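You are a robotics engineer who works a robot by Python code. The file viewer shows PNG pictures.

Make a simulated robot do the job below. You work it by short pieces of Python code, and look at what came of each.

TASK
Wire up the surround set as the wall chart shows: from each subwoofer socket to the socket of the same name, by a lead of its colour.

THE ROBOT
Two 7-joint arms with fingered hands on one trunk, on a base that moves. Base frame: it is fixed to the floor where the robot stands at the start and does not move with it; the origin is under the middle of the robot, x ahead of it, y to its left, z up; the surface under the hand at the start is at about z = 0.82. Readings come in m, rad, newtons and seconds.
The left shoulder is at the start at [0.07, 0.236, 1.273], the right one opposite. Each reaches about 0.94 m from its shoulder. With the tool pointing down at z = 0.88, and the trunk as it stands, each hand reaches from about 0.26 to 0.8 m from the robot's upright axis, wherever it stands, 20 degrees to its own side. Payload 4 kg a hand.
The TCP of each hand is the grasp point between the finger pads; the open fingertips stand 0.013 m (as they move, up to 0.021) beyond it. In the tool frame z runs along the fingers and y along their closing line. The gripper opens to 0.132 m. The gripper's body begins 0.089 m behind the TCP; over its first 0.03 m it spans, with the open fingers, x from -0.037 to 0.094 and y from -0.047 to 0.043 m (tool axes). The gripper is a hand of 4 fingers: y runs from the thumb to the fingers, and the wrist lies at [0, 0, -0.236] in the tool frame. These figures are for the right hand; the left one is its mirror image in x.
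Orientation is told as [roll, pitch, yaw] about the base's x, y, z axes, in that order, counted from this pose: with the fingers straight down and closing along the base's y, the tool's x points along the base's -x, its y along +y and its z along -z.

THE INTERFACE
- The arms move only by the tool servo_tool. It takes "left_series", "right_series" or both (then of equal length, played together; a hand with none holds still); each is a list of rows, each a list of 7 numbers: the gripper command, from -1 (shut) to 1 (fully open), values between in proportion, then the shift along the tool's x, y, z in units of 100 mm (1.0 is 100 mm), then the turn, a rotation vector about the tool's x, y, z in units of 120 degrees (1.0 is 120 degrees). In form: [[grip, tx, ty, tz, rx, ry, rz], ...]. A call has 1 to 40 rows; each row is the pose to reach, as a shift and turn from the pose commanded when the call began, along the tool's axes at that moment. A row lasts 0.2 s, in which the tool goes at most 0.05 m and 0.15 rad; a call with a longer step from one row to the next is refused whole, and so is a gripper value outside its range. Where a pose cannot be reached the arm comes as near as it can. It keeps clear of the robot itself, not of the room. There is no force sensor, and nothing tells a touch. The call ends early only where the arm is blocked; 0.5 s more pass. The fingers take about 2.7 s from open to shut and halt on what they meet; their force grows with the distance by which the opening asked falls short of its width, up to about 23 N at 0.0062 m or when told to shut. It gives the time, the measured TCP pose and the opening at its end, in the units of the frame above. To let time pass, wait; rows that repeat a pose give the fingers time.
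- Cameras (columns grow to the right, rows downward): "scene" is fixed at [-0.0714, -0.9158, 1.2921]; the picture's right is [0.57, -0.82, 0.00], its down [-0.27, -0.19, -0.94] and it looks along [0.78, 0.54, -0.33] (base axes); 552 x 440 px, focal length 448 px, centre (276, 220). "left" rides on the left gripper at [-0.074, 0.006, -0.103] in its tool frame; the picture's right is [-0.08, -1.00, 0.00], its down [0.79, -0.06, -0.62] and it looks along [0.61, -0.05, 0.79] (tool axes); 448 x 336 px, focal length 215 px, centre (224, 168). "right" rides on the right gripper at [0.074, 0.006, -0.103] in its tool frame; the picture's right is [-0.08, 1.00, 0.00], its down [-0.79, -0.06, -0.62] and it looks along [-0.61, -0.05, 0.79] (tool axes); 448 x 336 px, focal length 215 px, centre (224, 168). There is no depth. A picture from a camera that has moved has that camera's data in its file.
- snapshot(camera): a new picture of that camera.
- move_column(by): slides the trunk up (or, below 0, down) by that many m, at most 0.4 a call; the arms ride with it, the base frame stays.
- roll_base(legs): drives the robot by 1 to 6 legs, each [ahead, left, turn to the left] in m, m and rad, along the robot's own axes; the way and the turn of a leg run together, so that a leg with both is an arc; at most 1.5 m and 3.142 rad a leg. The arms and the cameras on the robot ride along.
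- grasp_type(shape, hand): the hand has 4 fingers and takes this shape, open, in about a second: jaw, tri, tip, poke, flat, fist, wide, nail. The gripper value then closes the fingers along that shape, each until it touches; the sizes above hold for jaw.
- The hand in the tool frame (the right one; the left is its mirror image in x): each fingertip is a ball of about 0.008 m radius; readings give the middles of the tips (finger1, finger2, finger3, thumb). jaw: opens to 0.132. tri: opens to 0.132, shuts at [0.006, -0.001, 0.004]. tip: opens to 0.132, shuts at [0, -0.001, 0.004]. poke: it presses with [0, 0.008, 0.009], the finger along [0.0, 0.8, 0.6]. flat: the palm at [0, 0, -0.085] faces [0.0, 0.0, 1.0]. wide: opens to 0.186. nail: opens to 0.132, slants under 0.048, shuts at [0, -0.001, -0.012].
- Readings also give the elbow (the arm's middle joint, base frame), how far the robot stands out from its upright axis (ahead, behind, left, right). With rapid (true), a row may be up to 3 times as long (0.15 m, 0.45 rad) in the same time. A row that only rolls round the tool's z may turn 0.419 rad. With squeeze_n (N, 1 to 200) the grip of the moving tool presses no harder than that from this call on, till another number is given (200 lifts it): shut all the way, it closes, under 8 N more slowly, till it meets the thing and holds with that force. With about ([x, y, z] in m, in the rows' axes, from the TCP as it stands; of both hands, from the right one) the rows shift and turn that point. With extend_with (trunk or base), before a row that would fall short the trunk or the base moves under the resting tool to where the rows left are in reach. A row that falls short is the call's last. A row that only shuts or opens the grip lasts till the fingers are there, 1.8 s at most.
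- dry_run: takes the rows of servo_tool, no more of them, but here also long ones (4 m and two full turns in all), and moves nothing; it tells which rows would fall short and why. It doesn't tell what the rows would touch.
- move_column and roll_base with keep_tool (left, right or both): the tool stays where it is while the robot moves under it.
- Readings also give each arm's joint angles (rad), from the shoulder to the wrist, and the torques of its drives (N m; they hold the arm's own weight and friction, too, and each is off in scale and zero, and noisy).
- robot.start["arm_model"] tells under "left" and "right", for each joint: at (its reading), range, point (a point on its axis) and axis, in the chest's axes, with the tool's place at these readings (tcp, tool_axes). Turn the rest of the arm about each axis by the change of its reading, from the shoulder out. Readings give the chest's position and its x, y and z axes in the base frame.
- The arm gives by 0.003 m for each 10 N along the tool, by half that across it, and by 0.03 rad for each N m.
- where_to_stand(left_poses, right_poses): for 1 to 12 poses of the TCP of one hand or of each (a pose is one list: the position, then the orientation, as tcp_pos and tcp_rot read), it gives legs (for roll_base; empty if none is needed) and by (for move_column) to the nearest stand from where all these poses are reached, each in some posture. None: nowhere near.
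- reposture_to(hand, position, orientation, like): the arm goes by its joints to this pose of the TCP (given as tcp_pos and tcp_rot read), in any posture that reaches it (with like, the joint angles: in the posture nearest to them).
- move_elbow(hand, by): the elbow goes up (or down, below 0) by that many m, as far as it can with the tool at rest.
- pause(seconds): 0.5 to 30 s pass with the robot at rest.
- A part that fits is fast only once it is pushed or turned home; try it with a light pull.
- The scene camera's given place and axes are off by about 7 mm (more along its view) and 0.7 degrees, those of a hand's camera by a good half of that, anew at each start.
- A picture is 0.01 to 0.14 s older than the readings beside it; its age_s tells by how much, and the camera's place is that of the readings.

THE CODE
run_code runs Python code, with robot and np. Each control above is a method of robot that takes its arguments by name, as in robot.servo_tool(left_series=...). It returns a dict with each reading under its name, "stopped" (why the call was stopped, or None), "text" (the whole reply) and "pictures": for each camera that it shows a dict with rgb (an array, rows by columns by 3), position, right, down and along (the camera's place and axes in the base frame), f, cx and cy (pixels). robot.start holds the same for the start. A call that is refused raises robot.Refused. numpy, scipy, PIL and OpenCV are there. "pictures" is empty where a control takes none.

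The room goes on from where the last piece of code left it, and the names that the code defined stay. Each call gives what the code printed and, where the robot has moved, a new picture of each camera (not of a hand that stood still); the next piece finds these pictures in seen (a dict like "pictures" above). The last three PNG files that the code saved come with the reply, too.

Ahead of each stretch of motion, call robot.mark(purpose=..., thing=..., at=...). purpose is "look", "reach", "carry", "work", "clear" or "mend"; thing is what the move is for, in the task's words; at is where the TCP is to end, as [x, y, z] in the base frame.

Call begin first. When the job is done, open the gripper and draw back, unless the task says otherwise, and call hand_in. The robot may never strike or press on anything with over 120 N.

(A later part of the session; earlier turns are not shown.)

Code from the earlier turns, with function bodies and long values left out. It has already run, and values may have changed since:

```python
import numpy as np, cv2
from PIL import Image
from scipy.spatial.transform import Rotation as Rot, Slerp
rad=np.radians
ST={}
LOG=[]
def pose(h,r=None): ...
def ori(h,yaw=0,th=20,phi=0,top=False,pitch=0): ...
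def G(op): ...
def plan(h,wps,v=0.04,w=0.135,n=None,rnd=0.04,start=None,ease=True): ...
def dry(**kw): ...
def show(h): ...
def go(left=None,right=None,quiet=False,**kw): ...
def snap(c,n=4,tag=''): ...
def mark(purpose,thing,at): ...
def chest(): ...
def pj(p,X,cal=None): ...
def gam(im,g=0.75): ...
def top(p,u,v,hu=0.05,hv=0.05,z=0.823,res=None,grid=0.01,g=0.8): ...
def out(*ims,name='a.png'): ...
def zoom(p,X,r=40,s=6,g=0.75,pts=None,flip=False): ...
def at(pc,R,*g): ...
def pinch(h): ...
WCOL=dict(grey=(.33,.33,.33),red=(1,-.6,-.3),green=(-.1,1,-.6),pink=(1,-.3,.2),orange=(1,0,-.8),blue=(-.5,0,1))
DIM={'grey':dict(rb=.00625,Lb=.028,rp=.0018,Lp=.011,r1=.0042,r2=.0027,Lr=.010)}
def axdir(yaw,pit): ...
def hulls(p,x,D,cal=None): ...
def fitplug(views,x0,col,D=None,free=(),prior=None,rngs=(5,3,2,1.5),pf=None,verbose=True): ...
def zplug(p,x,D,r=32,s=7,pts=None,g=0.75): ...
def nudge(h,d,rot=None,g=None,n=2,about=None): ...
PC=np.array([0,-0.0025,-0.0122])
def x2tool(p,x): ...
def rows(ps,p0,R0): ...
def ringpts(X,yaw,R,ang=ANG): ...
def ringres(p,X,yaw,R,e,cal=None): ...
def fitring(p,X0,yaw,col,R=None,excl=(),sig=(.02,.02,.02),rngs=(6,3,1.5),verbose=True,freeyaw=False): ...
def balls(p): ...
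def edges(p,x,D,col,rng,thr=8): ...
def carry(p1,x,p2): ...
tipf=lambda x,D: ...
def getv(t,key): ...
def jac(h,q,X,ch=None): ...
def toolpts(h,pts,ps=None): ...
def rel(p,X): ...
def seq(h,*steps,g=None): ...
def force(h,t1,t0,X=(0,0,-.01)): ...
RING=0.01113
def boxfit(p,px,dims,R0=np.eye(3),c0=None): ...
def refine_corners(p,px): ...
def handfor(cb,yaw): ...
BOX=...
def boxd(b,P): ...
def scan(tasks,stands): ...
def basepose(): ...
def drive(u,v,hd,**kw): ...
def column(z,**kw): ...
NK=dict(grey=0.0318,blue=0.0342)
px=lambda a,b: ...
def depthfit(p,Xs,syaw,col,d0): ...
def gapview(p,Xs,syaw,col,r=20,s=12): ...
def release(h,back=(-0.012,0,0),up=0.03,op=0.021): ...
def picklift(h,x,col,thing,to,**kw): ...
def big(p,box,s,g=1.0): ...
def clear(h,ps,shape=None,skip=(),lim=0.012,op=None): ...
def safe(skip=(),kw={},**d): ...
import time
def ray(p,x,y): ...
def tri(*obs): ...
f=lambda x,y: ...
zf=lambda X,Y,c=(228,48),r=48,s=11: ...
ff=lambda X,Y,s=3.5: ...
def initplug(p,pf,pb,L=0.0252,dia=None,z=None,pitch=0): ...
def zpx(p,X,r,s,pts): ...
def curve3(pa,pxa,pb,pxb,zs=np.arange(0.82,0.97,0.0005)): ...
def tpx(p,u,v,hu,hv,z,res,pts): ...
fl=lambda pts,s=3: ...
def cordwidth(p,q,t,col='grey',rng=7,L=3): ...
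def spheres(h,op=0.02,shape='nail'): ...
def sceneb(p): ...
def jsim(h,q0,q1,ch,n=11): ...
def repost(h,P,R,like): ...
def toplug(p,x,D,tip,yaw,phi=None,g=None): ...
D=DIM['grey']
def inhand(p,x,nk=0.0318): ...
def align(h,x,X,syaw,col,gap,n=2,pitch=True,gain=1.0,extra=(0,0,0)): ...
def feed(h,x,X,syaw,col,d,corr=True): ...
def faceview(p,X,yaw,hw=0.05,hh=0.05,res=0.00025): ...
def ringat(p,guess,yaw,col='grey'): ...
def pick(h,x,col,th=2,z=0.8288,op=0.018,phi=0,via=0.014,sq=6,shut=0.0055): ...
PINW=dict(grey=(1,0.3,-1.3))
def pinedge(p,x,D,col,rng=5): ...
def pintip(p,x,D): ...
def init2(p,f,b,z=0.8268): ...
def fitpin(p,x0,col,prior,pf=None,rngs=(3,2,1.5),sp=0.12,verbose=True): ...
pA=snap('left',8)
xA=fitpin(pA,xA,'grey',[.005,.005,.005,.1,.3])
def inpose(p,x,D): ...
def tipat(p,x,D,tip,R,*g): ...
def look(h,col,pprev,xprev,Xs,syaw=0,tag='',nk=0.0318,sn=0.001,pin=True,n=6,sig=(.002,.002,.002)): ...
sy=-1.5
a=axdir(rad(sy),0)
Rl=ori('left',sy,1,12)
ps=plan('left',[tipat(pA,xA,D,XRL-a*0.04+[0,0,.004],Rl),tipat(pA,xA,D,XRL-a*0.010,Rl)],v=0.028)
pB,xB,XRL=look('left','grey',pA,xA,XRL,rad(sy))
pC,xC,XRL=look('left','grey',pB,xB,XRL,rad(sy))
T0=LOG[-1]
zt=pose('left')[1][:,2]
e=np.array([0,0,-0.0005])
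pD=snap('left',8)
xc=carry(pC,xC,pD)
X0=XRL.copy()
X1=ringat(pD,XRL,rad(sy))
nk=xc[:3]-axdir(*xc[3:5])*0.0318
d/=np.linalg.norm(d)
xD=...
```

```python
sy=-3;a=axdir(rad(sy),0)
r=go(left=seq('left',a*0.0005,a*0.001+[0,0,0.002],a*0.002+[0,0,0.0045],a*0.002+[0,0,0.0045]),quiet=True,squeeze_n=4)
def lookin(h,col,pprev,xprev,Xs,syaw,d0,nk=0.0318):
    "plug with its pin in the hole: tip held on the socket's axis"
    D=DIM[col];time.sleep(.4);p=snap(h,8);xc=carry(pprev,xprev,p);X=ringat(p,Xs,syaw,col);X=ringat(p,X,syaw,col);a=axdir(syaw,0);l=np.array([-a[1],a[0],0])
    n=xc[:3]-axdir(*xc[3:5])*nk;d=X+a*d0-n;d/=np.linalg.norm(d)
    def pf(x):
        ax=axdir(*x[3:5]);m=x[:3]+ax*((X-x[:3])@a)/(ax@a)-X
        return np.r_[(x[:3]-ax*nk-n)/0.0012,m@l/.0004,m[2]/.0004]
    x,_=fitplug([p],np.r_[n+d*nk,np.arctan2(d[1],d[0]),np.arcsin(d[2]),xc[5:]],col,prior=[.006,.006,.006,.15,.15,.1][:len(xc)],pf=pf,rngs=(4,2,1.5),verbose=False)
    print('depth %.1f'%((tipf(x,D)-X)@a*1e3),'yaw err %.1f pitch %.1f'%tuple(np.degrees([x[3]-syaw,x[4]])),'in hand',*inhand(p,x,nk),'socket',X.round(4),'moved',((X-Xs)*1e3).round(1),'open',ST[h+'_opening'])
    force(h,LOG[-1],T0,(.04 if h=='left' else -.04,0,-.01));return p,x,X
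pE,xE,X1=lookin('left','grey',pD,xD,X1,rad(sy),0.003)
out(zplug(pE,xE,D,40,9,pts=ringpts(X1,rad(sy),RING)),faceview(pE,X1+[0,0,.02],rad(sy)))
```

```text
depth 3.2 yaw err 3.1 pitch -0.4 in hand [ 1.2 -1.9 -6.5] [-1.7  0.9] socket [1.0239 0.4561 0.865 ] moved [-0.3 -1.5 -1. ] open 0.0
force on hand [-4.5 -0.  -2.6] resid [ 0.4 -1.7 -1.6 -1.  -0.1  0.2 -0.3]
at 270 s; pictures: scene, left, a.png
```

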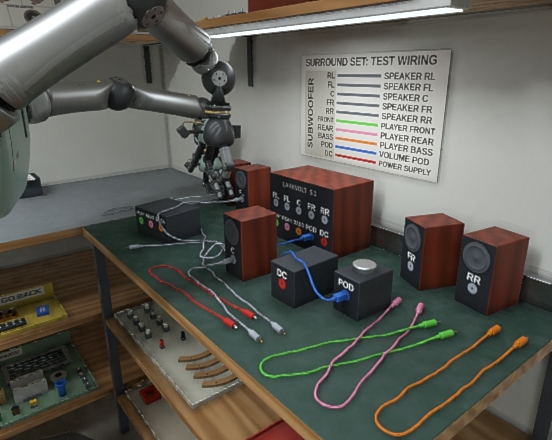

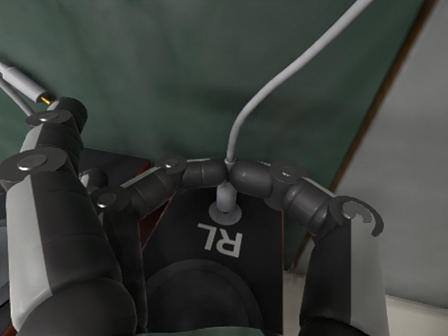

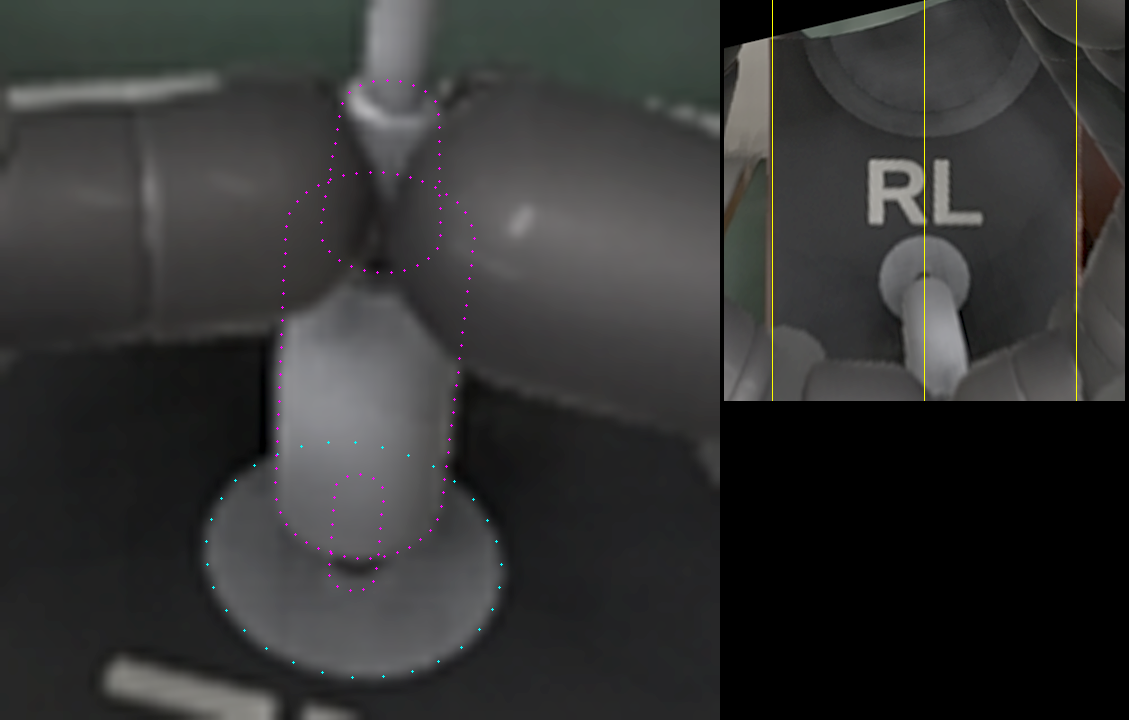

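```python
r=go(left=seq('left',(0.002,0,0),(0.006,-0.0015,-0.0003),(0.010,-0.003,-0.0005),(0.013,-0.0035,-0.0005)),quiet=True,squeeze_n=12)
sy=0
pF,xF,X1=lookin('left','grey',pE,xE,X1+[0.004,-0.003,0],rad(sy),0.007)
out(zplug(pF,xF,D,40,9,pts=ringpts(X1,rad(sy),RING)),gapview(pF,X1,rad(sy),'grey',22,11),faceview(pF,X1+[0,0,.02],rad(sy)))
```

```text
depth 6.9 yaw err -2.4 pitch 0.3 in hand [-0.4 -3.4 -7. ] [1.2 0.9] socket [1.0298 0.4518 0.8652] moved [ 2.  -1.3  0.2] open 0.0
force on hand [-10.8  -0.4  -4.4] resid [ 0.4 -2.1 -5.1 -2.1  0.7  1.8 -0.5]
at 271 s; pictures: scene, left, a.png
```

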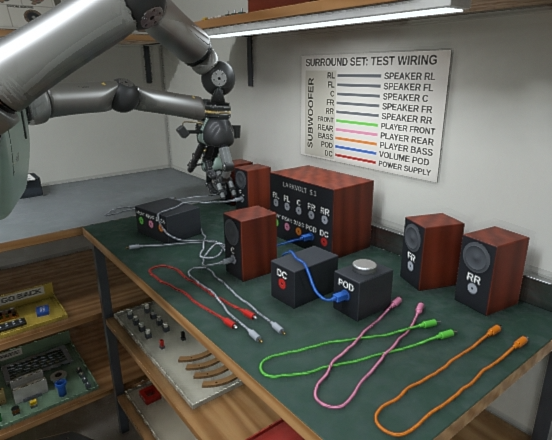

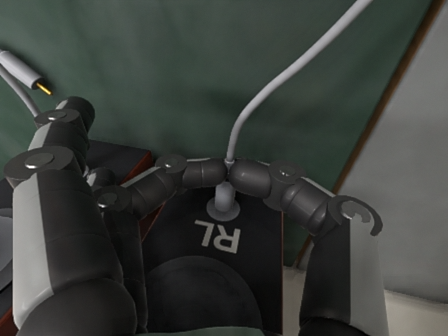

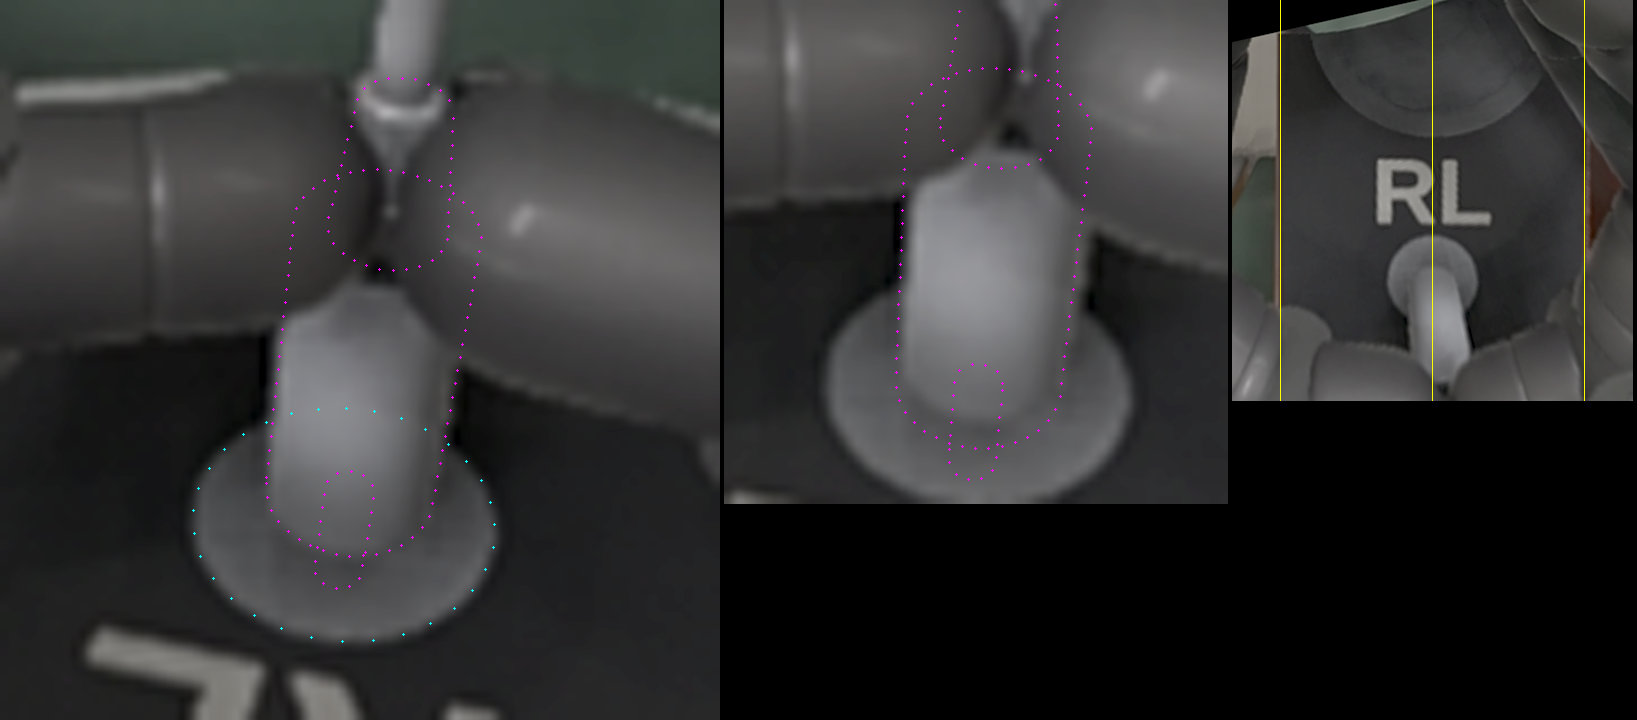

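```python
r=go(left=seq('left',(0.002,-0.0012,0),(0.005,-0.0016,0),(0.0075,-0.0016,0)),quiet=True)
pG,xG,X1=lookin('left','grey',pF,xF,X1,rad(sy),0.0095)
out(zplug(pG,xG,D,40,9,pts=ringpts(X1,rad(sy),RING)),gapview(pG,X1,rad(sy),'grey',22,11))
```

```text
depth 9.0 yaw err -2.8 pitch 1.0 in hand [-0.5 -4.  -6.6] [1.5 0.9] socket [1.0299 0.4526 0.8667] moved [0.1 0.9 1.5] open 0.0
force on hand [-34.   -1.9  -5.3] resid [-0.4 -1.9 -4.  -2.5  0.5  1.9  0.5]
at 272 s; pictures: scene, a.png
```

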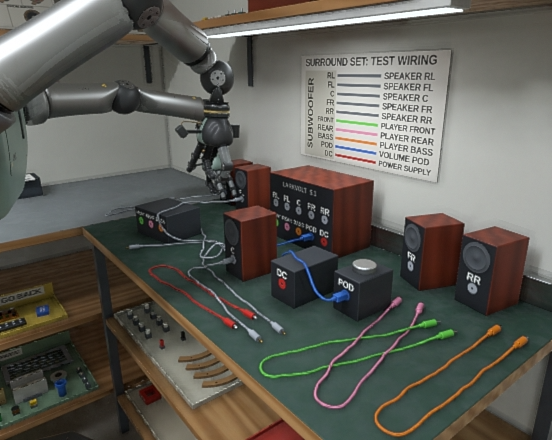

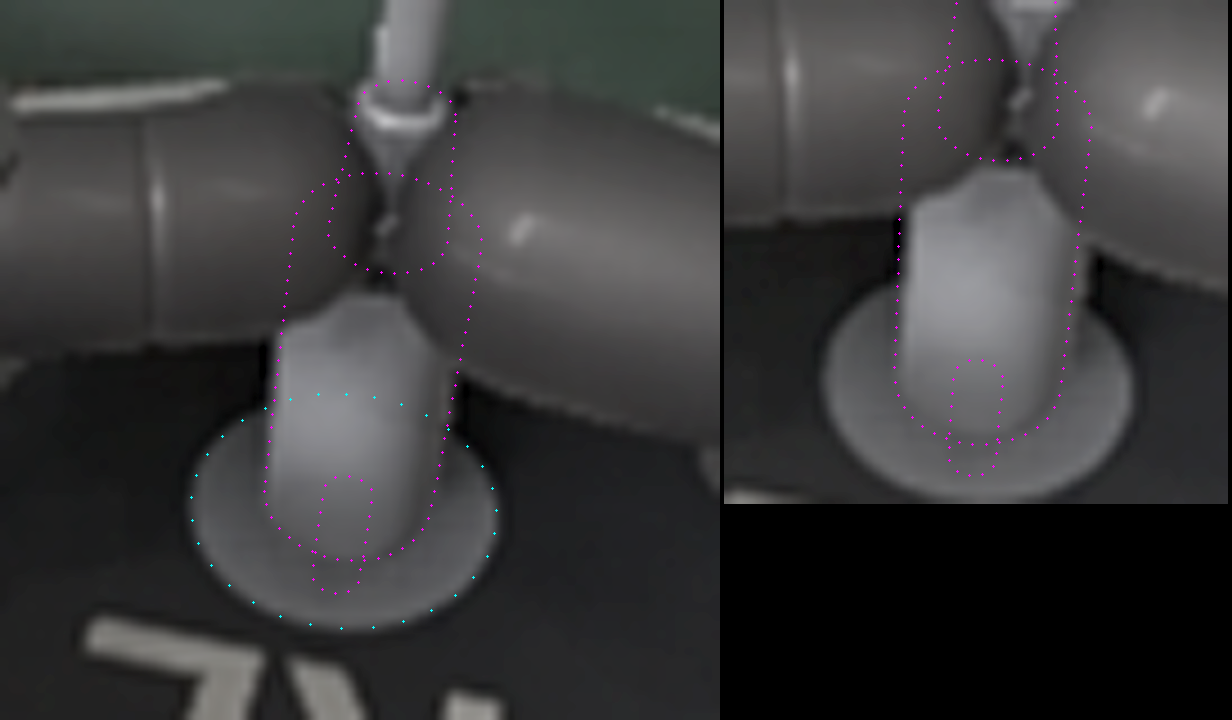

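```python
mark('work','grey lead plug in speaker RL, light pull',(0.995,0.452,0.858))
r=go(left=seq('left',(-0.007,0,-0.0003),(-0.0135,0,-0.0006)),quiet=True)
pH,xH,X2=lookin('left','grey',pG,xG,X1,rad(sy),0.01)
out(gapview(pH,X2,rad(sy),'grey',22,11))
```

```text
depth 8.9 yaw err -0.6 pitch 0.6 in hand [-0.  -1.7 -6.4] [-0.8  1.1] socket [1.0299 0.4527 0.8657] moved [-0.   0.1 -1. ] open 0.0
force on hand [-1.8  1.8 -2. ] resid [ 0.8 -3.3 -3.6 -1.8  0.1  1.   1.6]
at 272 s; pictures: scene, right, a.png
```

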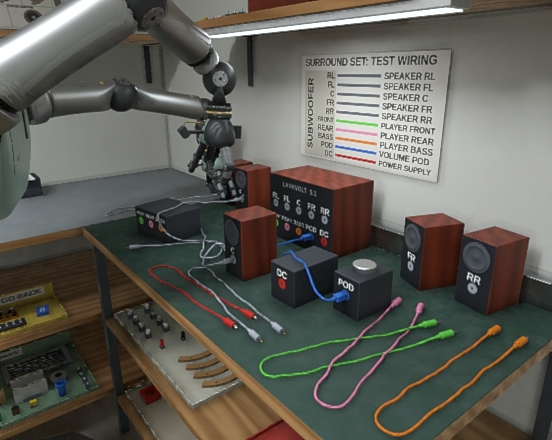

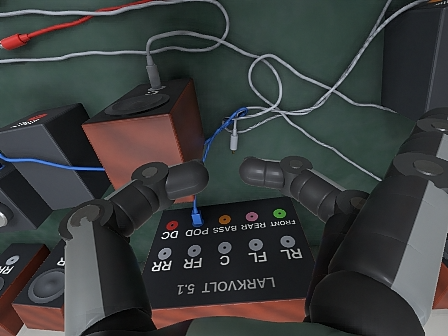

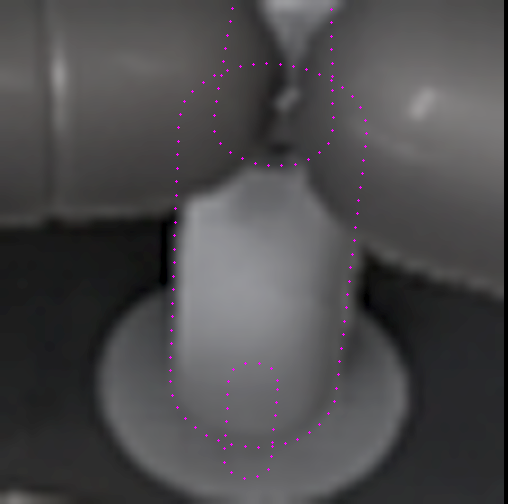

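```python
r=go(left=seq('left',(-0.003,0,0)),quiet=True);time.sleep(.2);force('left',LOG[-1],T0,(.04,0,-.01))
mark('clear','grey lead plug in speaker RL',(0.97,0.45,0.90))
r=go(left=release('left',op=0.019)[:1],quiet=True);time.sleep(.5);pJ=snap('left',6,'RL done');X2=ringat(pJ,X1,0);print(X2);depthfit(pJ,X2,0,'grey',0.01)
BOX['RL']=(1.079,0.452,0.097,0.076,0.15,0)
out(gapview(pJ,X2,0,'grey',24,11))
```

```text
force on hand [ 4.6 -0.6 -3. ] resid [ 0.1 -2.3 -2.6 -2.2 -0.   0.8 -1.2]
[1.0265 0.4516 0.8661]
depth mm 10.0 of 10.0 yaw,pitch [-0.5  0.7]
at 275 s; pictures: scene, left, a.png
```

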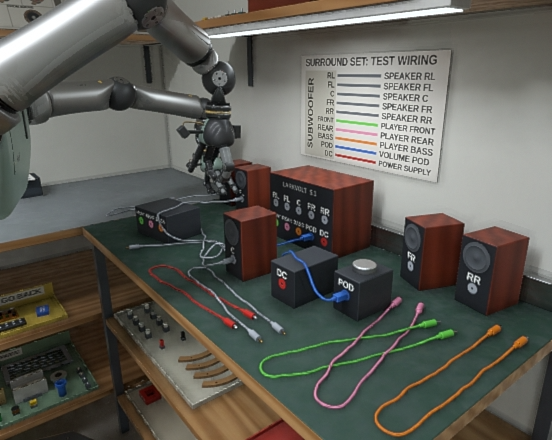

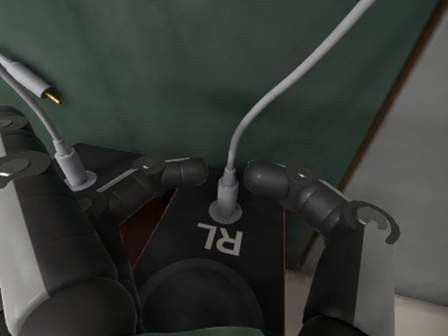

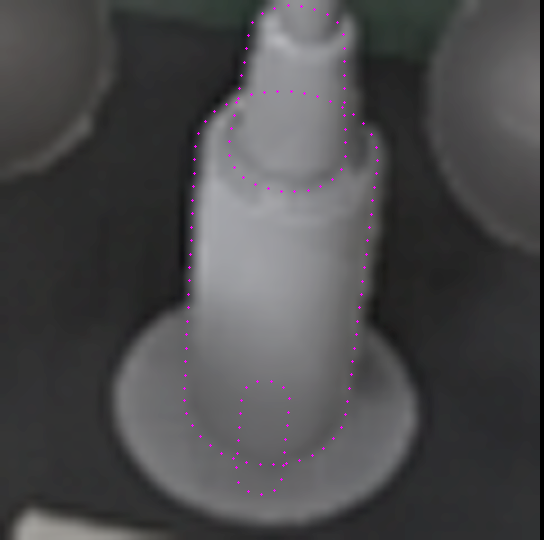

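```python
import time
ps_=snap('scene',8);pl=snap('left',6);pr=snap('right',8)
print(DIM,NK,WCOL,PINW,PC);print(BOX);show('left');show('right');print(basepose(),chest())
Image.fromarray(cv2.resize(ps_['rgb'],None,fx=2.2,fy=2.2,interpolation=cv2.INTER_CUBIC)).save('a.png')
Image.fromarray(gam(cv2.resize(pl['rgb'],None,fx=2.5,fy=2.5,interpolation=cv2.INTER_CUBIC))[::-1,::-1]).save('b.png')
Image.fromarray(gam(cv2.resize(pr['rgb'],None,fx=2.8,fy=2.8,interpolation=cv2.INTER_CUBIC))[::-1,::-1]).save('c.png')
```

```text
{'grey': {'rb': 0.0061, 'Lb': 0.0252, 'rp': 0.0018, 'Lp': 0.01, 'r1': 0.0039, 'r2': 0.003, 'Lr': 0.01, 'Lq': 0.01085}, 'blue': {'hw': 0.0075, 'hh': 0.0054, 'Lb': 0.025, 'pw': 0.006, 'ph': 0.004, 'Lp': 0.0105, 'r1': 0.0039, 'r2': 0.003, 'Lr': 0.01}} {'grey': 0.0318, 'blue': 0.033} {'grey': (0.33, 0.33, 0.33), 'red': (1, -0.6, -0.3), 'green': (-0.1, 1, -0.6), 'pink': (1, -0.3, 0.2), 'orange': (1, 0, -0.8), 'blue': (-0.5, 0, 1)} {'grey': (1, 0.3, -1.3)} [ 0.     -0.0025 -0.0122]
{'sub': (1.0415, -0.0275, 0.151, 0.258, 0.189, 0), 'C': (0.774, -0.075, 0.097, 0.076, 0.15, -2), 'DC': (0.796, -0.243, 0.129, 0.072, 0.084, 0), 'POD': (0.845, -0.364, 0.097, 0.068, 0.084, 0), 'knob': (0.845, -0.364, 0.05, 0.05, 0.102, 0), 'FR': (1.054, -0.381, 0.097, 0.076, 0.15, -22), 'RR': (1.061, -0.515, 0.097, 0.076, 0.15, -9.5), 'FL': (1.076, 0.339, 0.097, 0.076, 0.15, 0), 'RL': (1.079, 0.452, 0.097, 0.076, 0.15, 0), 'player': (0.733, 0.299, 0.118, 0.156, 0.084, 10), 'wall': (1.2, 0, 0.1, 3, 0.6, 0)}
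left tcp [0.988  0.446  0.8591] z [ 0.012 -0.207 -0.978] y [-0.026 -0.978  0.206] open 0.0194 q [ 1.68  0.76 -2.14  0.71 -1.19  0.62  0.33] elbow [0.69 0.49 1.22]
right tcp [0.7331 0.0063 1.0336] z [-0.072  0.01  -0.997] y [0.087 0.996 0.004] open 0.0158 q [ 2.19  0.02 -2.08  1.45 -1.19  0.74  1.16] elbow [ 0.5  -0.16  1.4 ]
(np.float64(0.22457888103251114), np.float64(0.15984497550497237), np.float64(-18.007721282493296)) (array([0.2288, 0.1647, 1.2113]), array([[ 0.9502,  0.3115,  0.0046],
       [-0.3115,  0.9502,  0.0005],
       [-0.0042, -0.0019,  1.    ]]))
at 275 s; pictures: a.png, b.png, c.png
```

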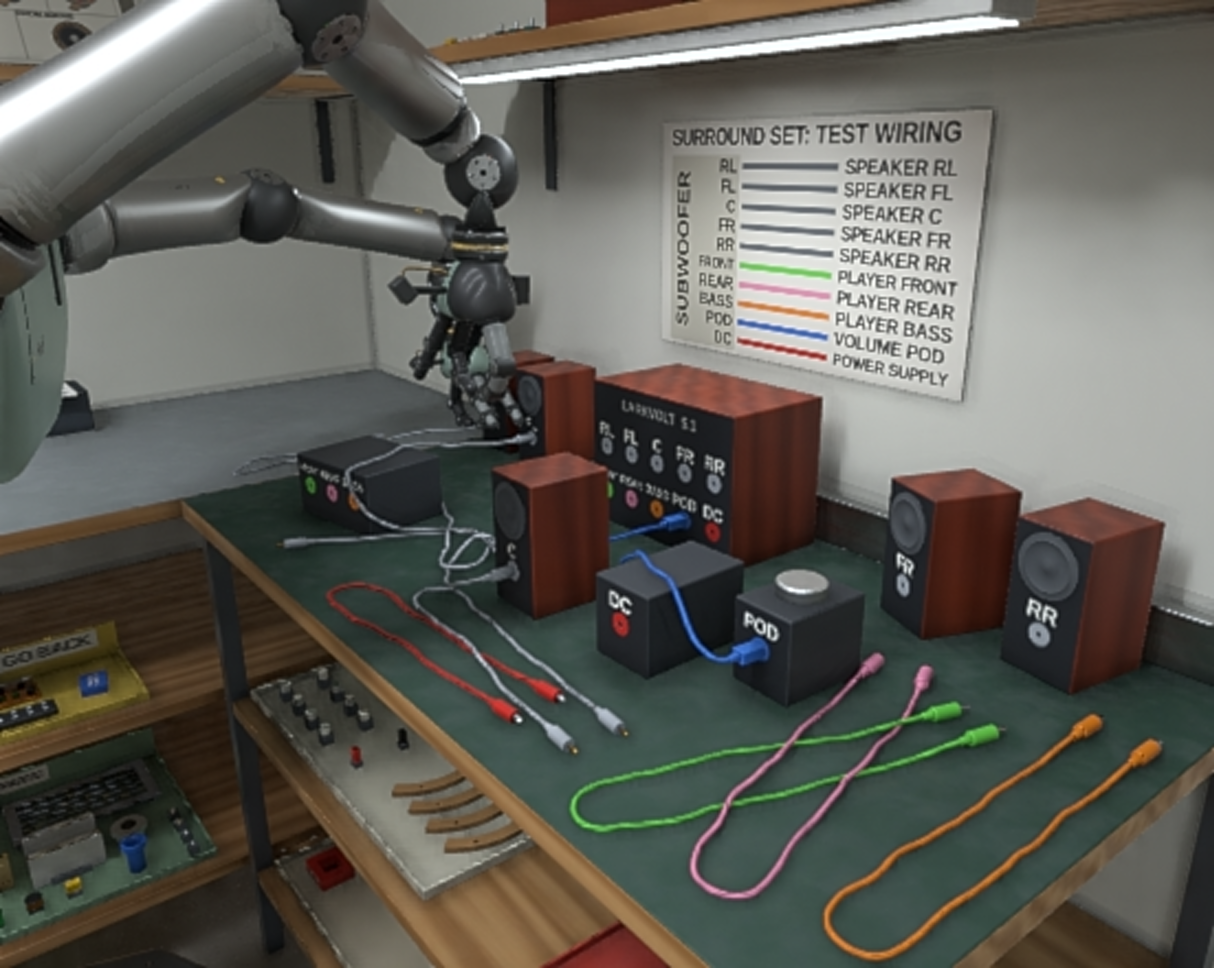

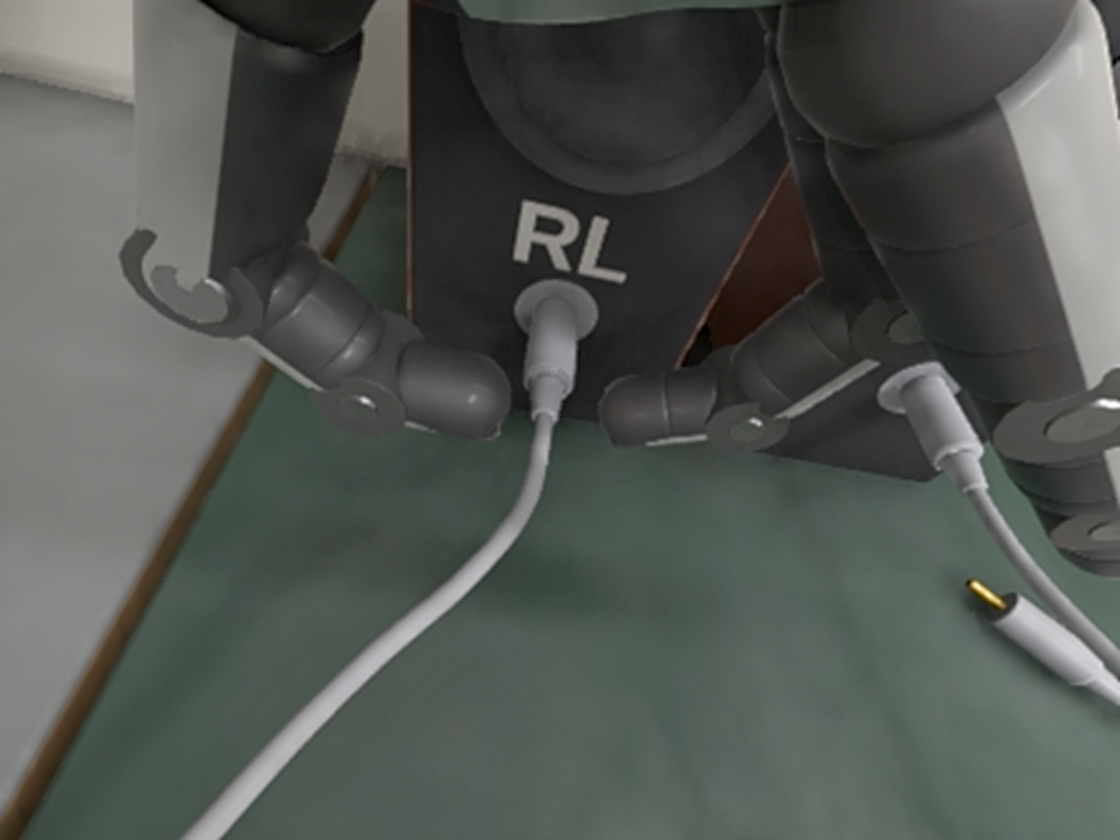

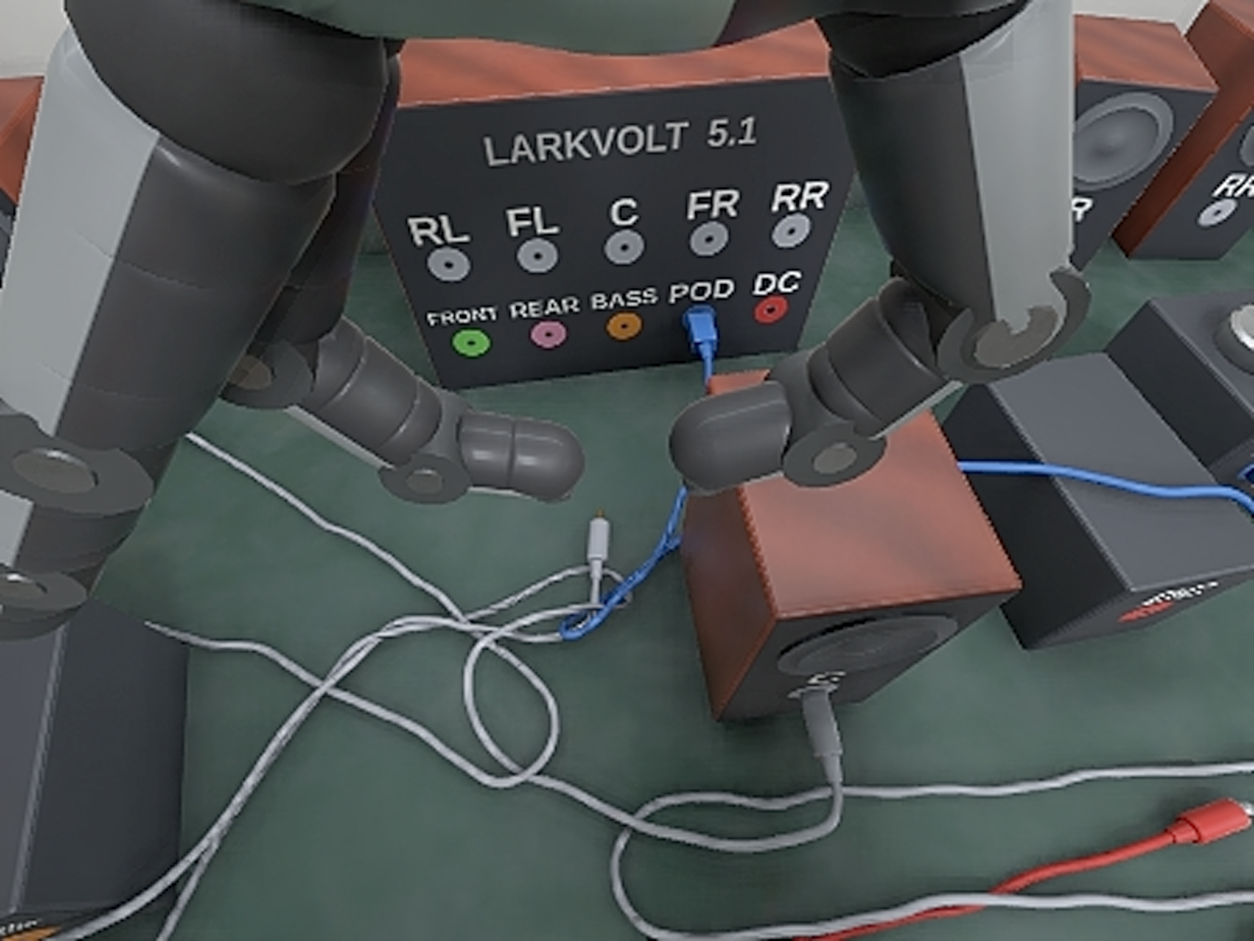

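```python
pr=snap('right',16)
out(top(pr,0.77,0.09,0.14,0.17,z=0.825,res=0.0003,grid=0.02))
c=pj(pr,[0.77,0.05,0.83]).astype(int)
out(big(pr,(c[0]-75,c[1]-55,c[0]+95,c[1]+65),7,0.9).copy(),name='b.png')
```

```text
at 275 s; pictures: a.png, b.png
```

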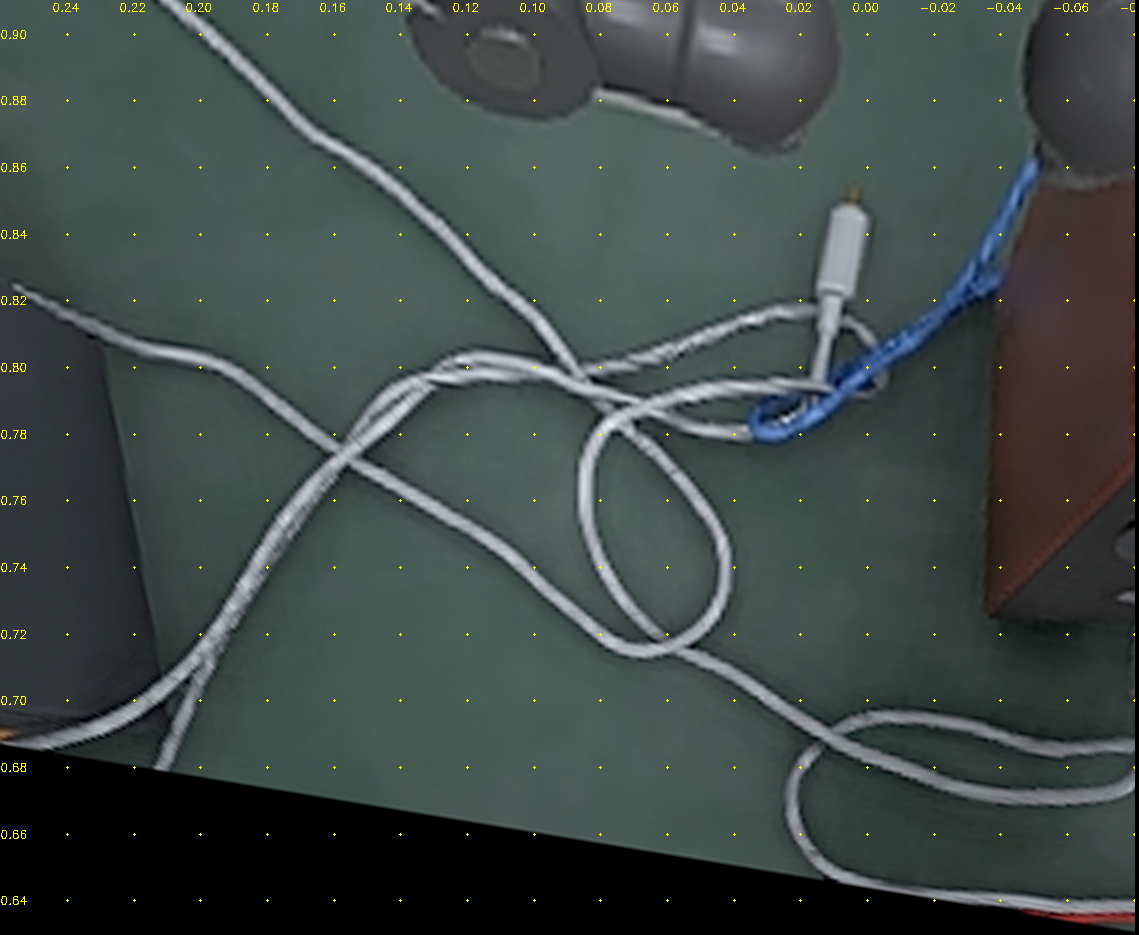

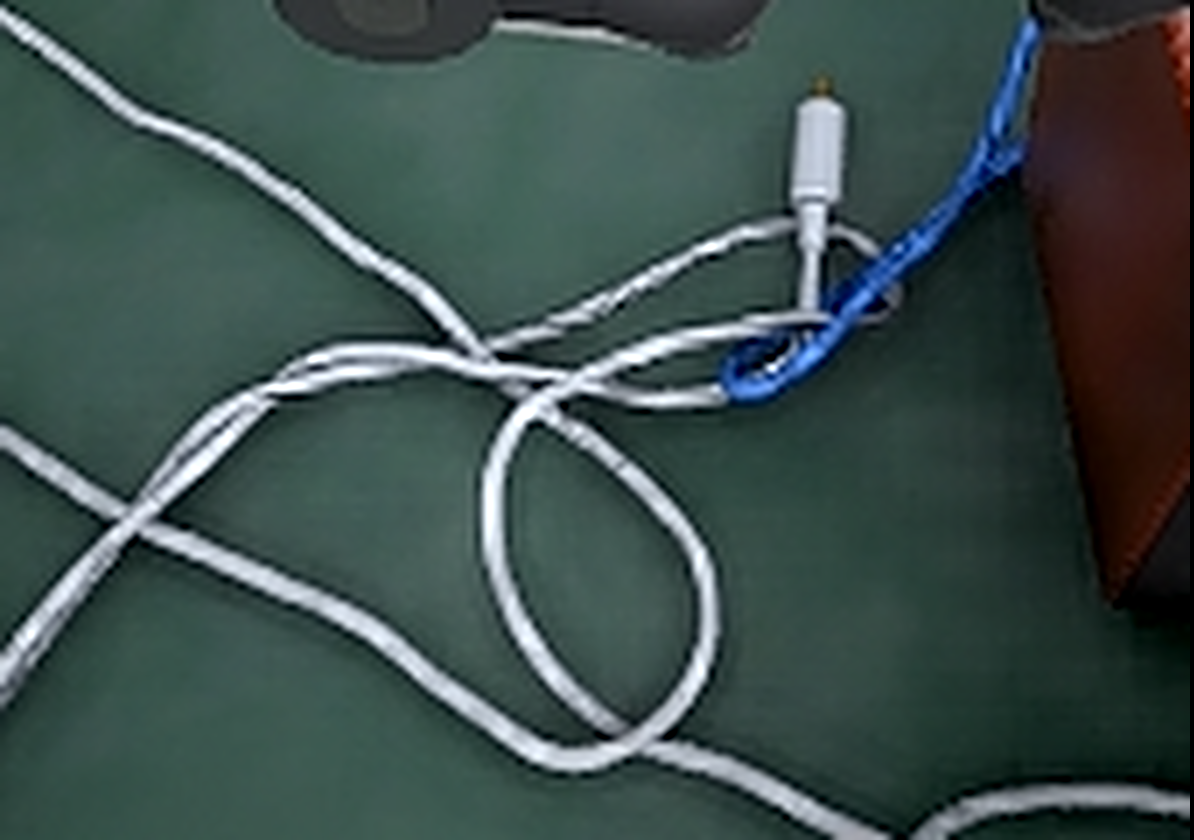

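```python
sb=sceneb(snap('scene',16))
im=zoom(sb,[0.72,0.28,0.88],r=55,s=9)
out(im)
out(top(sb,0.76,0.30,0.14,0.12,z=0.9063,res=0.0004,grid=0.02),name='b.png')
```

```text
at 275 s; pictures: a.png, b.png
```

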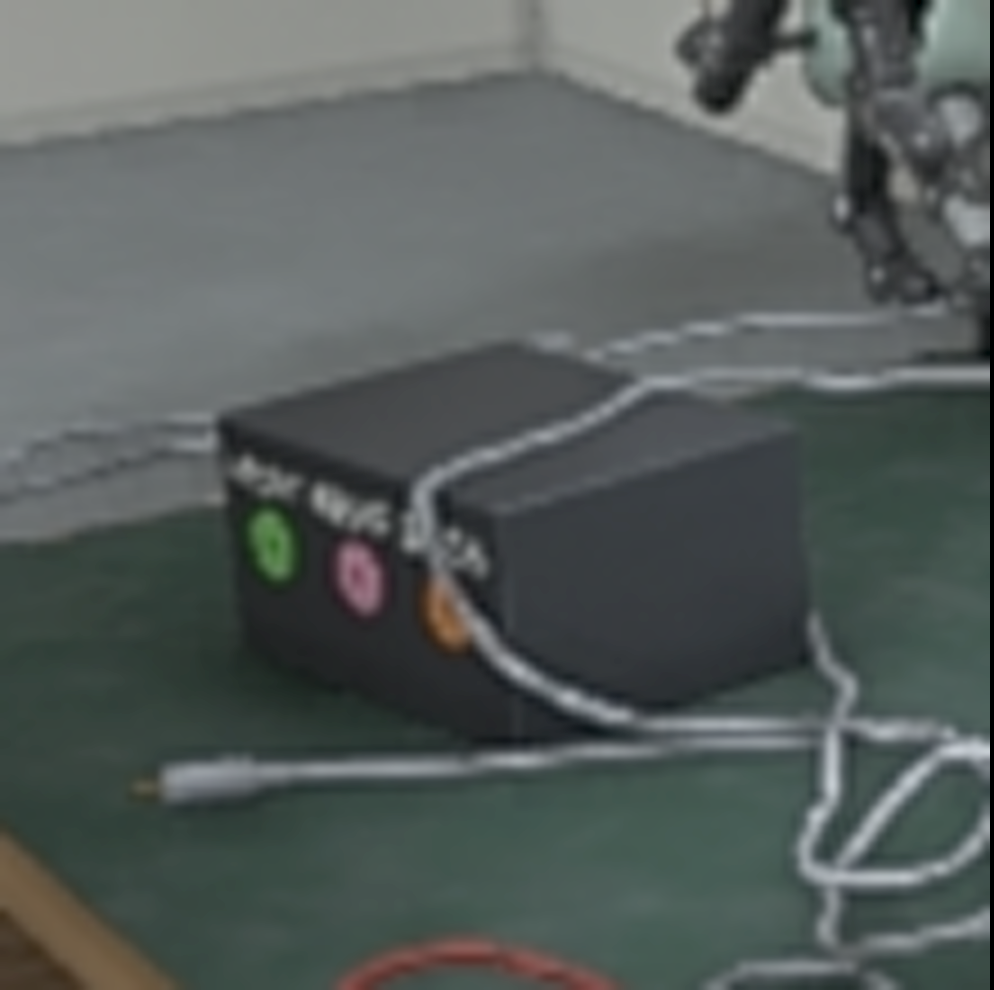

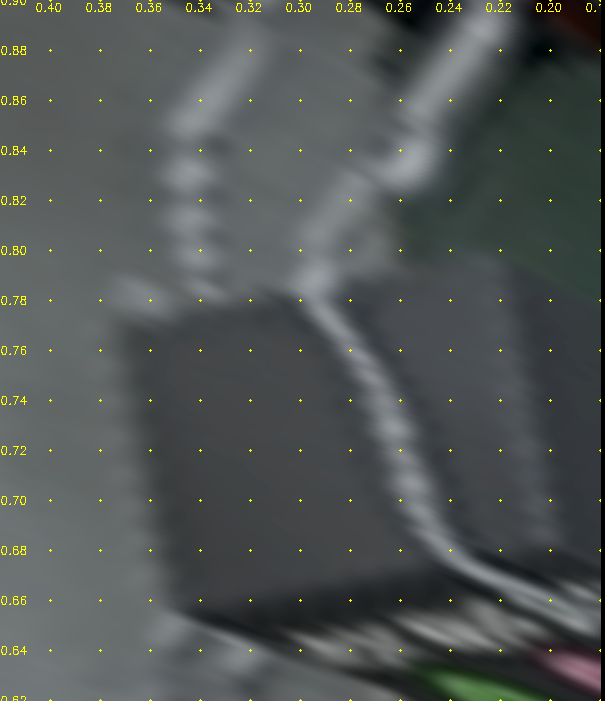

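```python
h='left';P,R=pose(h);pc=pinch(h)
Rg=ori(h,14,2,0)
ps=plan(h,[at(pc+[-0.004,0.003,0.022],R,G(0.02)),at((0.955,0.445,0.945),ori(h,2,2,7),G(0.022)),at((0.80,0.32,0.975),ori(h,10,2,0),G(0.024)),at((0.708,0.268,0.945),Rg,G(0.024))],v=0.036,rnd=0.05)
print([np.round(p[0],3) for p in ps])
mark('reach','grey lead of speaker FL, lying over the player',ps[-1][0])
safe(skip=('RL','FL'),left=ps)
time.sleep(.4);pl=snap('left',8)
out(big(pl,(0,0,448,336),2.6,0.8).copy());out(top(pl,0.74,0.27,0.10,0.10,z=0.9063,res=0.0003,grid=0.02),name='b.png')
```

```text
[array([0.984, 0.448, 0.877]), array([0.97 , 0.445, 0.907]), array([0.951, 0.436, 0.93 ]), array([0.926, 0.418, 0.939]), array([0.9  , 0.397, 0.944]), array([0.874, 0.376, 0.949]), array([0.847, 0.355, 0.954]), array([0.821, 0.334, 0.958]), array([0.794, 0.315, 0.957]), array([0.766, 0.298, 0.951]), array([0.737, 0.282, 0.942]), array([0.718, 0.271, 0.936]), array([0.709, 0.266, 0.933])]
left 13 rows; near: 
t 279.1 rows 13 err mm [-0.4  1.7  1.6] deg [-0.54  0.04 -0.2 ]
left tcp [0.7086 0.2674 0.9344] z [ 0.033 -0.001 -0.999] y [ 0.238 -0.971  0.009] open 0.0224 q [ 2.08  0.89 -2.08  2.24 -1.3   0.15  1.86] elbow [0.65 0.54 1.32]
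at 279 s; pictures: scene, left, a.png, b.png
```

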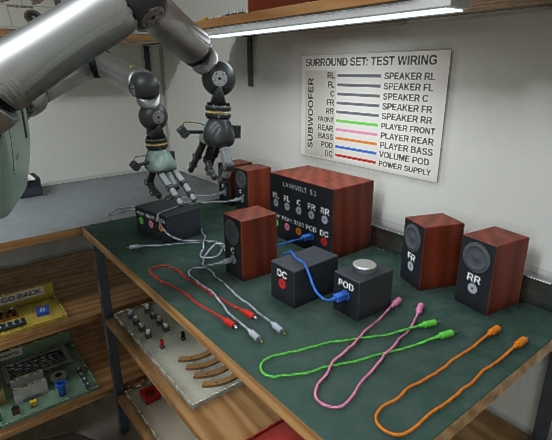

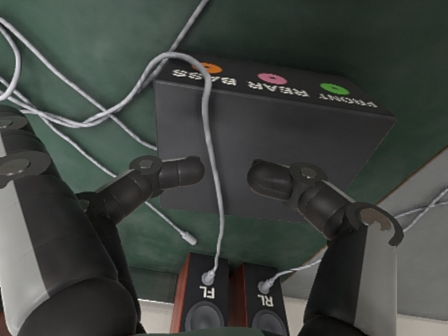

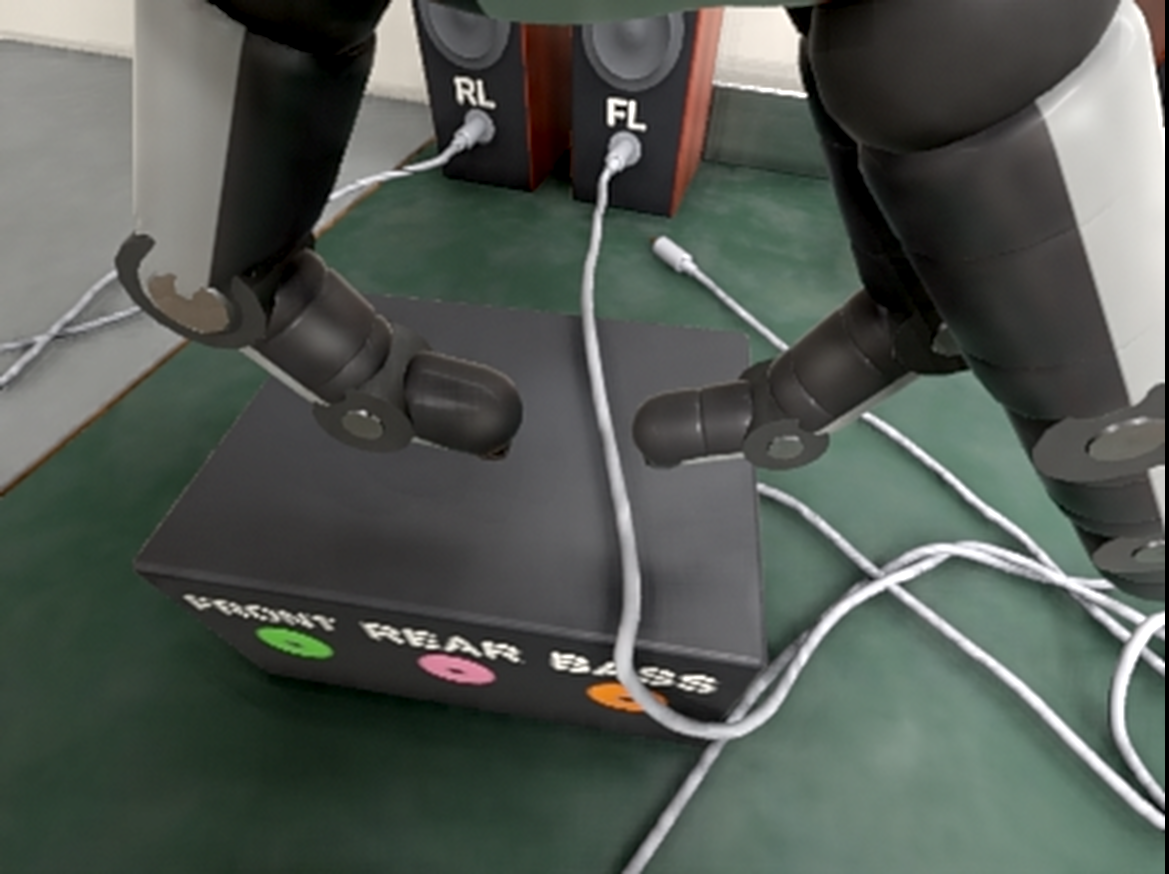

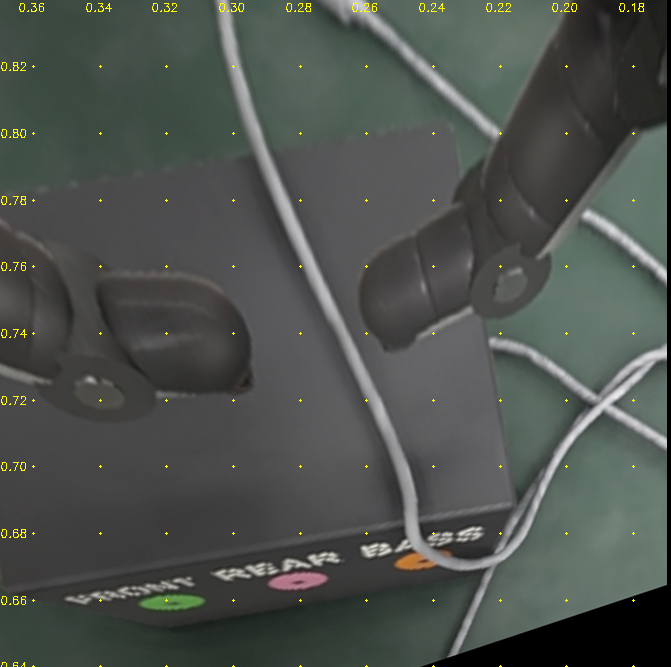

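```python
def hh(L,Rr):
    n=max(len(L),len(Rr));L=L+[L[-1]]*(n-len(L));Rr=Rr+[Rr[-1]]*(n-len(Rr));best=(9,)
    Pl,rl,nl=spheres('left',0.02);Pr,rr,nr=spheres('right',0.02)
    for i,(a,b) in enumerate(zip(L,Rr)):
        d=np.linalg.norm((a[0]+Pl@a[1].T)[:,None]-(b[0]+Pr@b[1].T)[None],axis=2)-rl[:,None]-rr[None];k=np.unravel_index(d.argmin(),d.shape)
        if d[k]<best[0]: best=(d[k],i,nl[k[0]],nr[k[1]])
    print('hands apart %.3f at row %d (%s-%s)'%best);return best[0]
def shut(h,lim=0.004,sq=None,k=4):
    for i in range(k):
        time.sleep(.35);p=snap(h,2,'closed');print('closed',ST[h+'_opening'],end=' ')
        if ST[h+'_opening']<lim: break
        go(**{h:[pose(h)+(-1.0,)]},quiet=True)
    print(pinch(h));return p
h='left';Rg=ori(h,19,2,0);gp=np.array([0.705,0.2512,0.9135])
ps=plan(h,[at(gp+[0,0,0.012],Rg,G(0.022)),at(gp,Rg,G(0.022))],v=0.013,rnd=0.006)
clear(h,ps,skip=('player',));print(dry(left=ps)[:100])
mark('reach','grey lead of speaker FL, lying over the player',ps[-1][0])
ps+=[(ps[-1][0],Rg,-1.0)]
go(left=ps,squeeze_n=8);pl=shut(h)
out(big(pl,(100,40,348,260),4,0.8).copy())
```

```text
left 5 rows; near: 
every row is in reach
left fingertips at the last pose, as now bent (base frame): [[0.729, -0.073, 0
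t 281.1 rows 6 err mm [ 0.7 -1.3  1.2] deg [ 0.22 -0.11 -0.01]
left tcp [0.7069 0.2477 0.9025] z [ 0.035  0.015 -0.999] y [ 0.325 -0.946 -0.003] open 0.0146 q [ 2.01  0.81 -2.11  2.2  -1.24  0.08  1.98] elbow [0.67 0.51 1.31]
closed 0.0146 closed 0.0005 [0.7053 0.2529 0.9145]
at 282 s; pictures: scene, left, a.png
```

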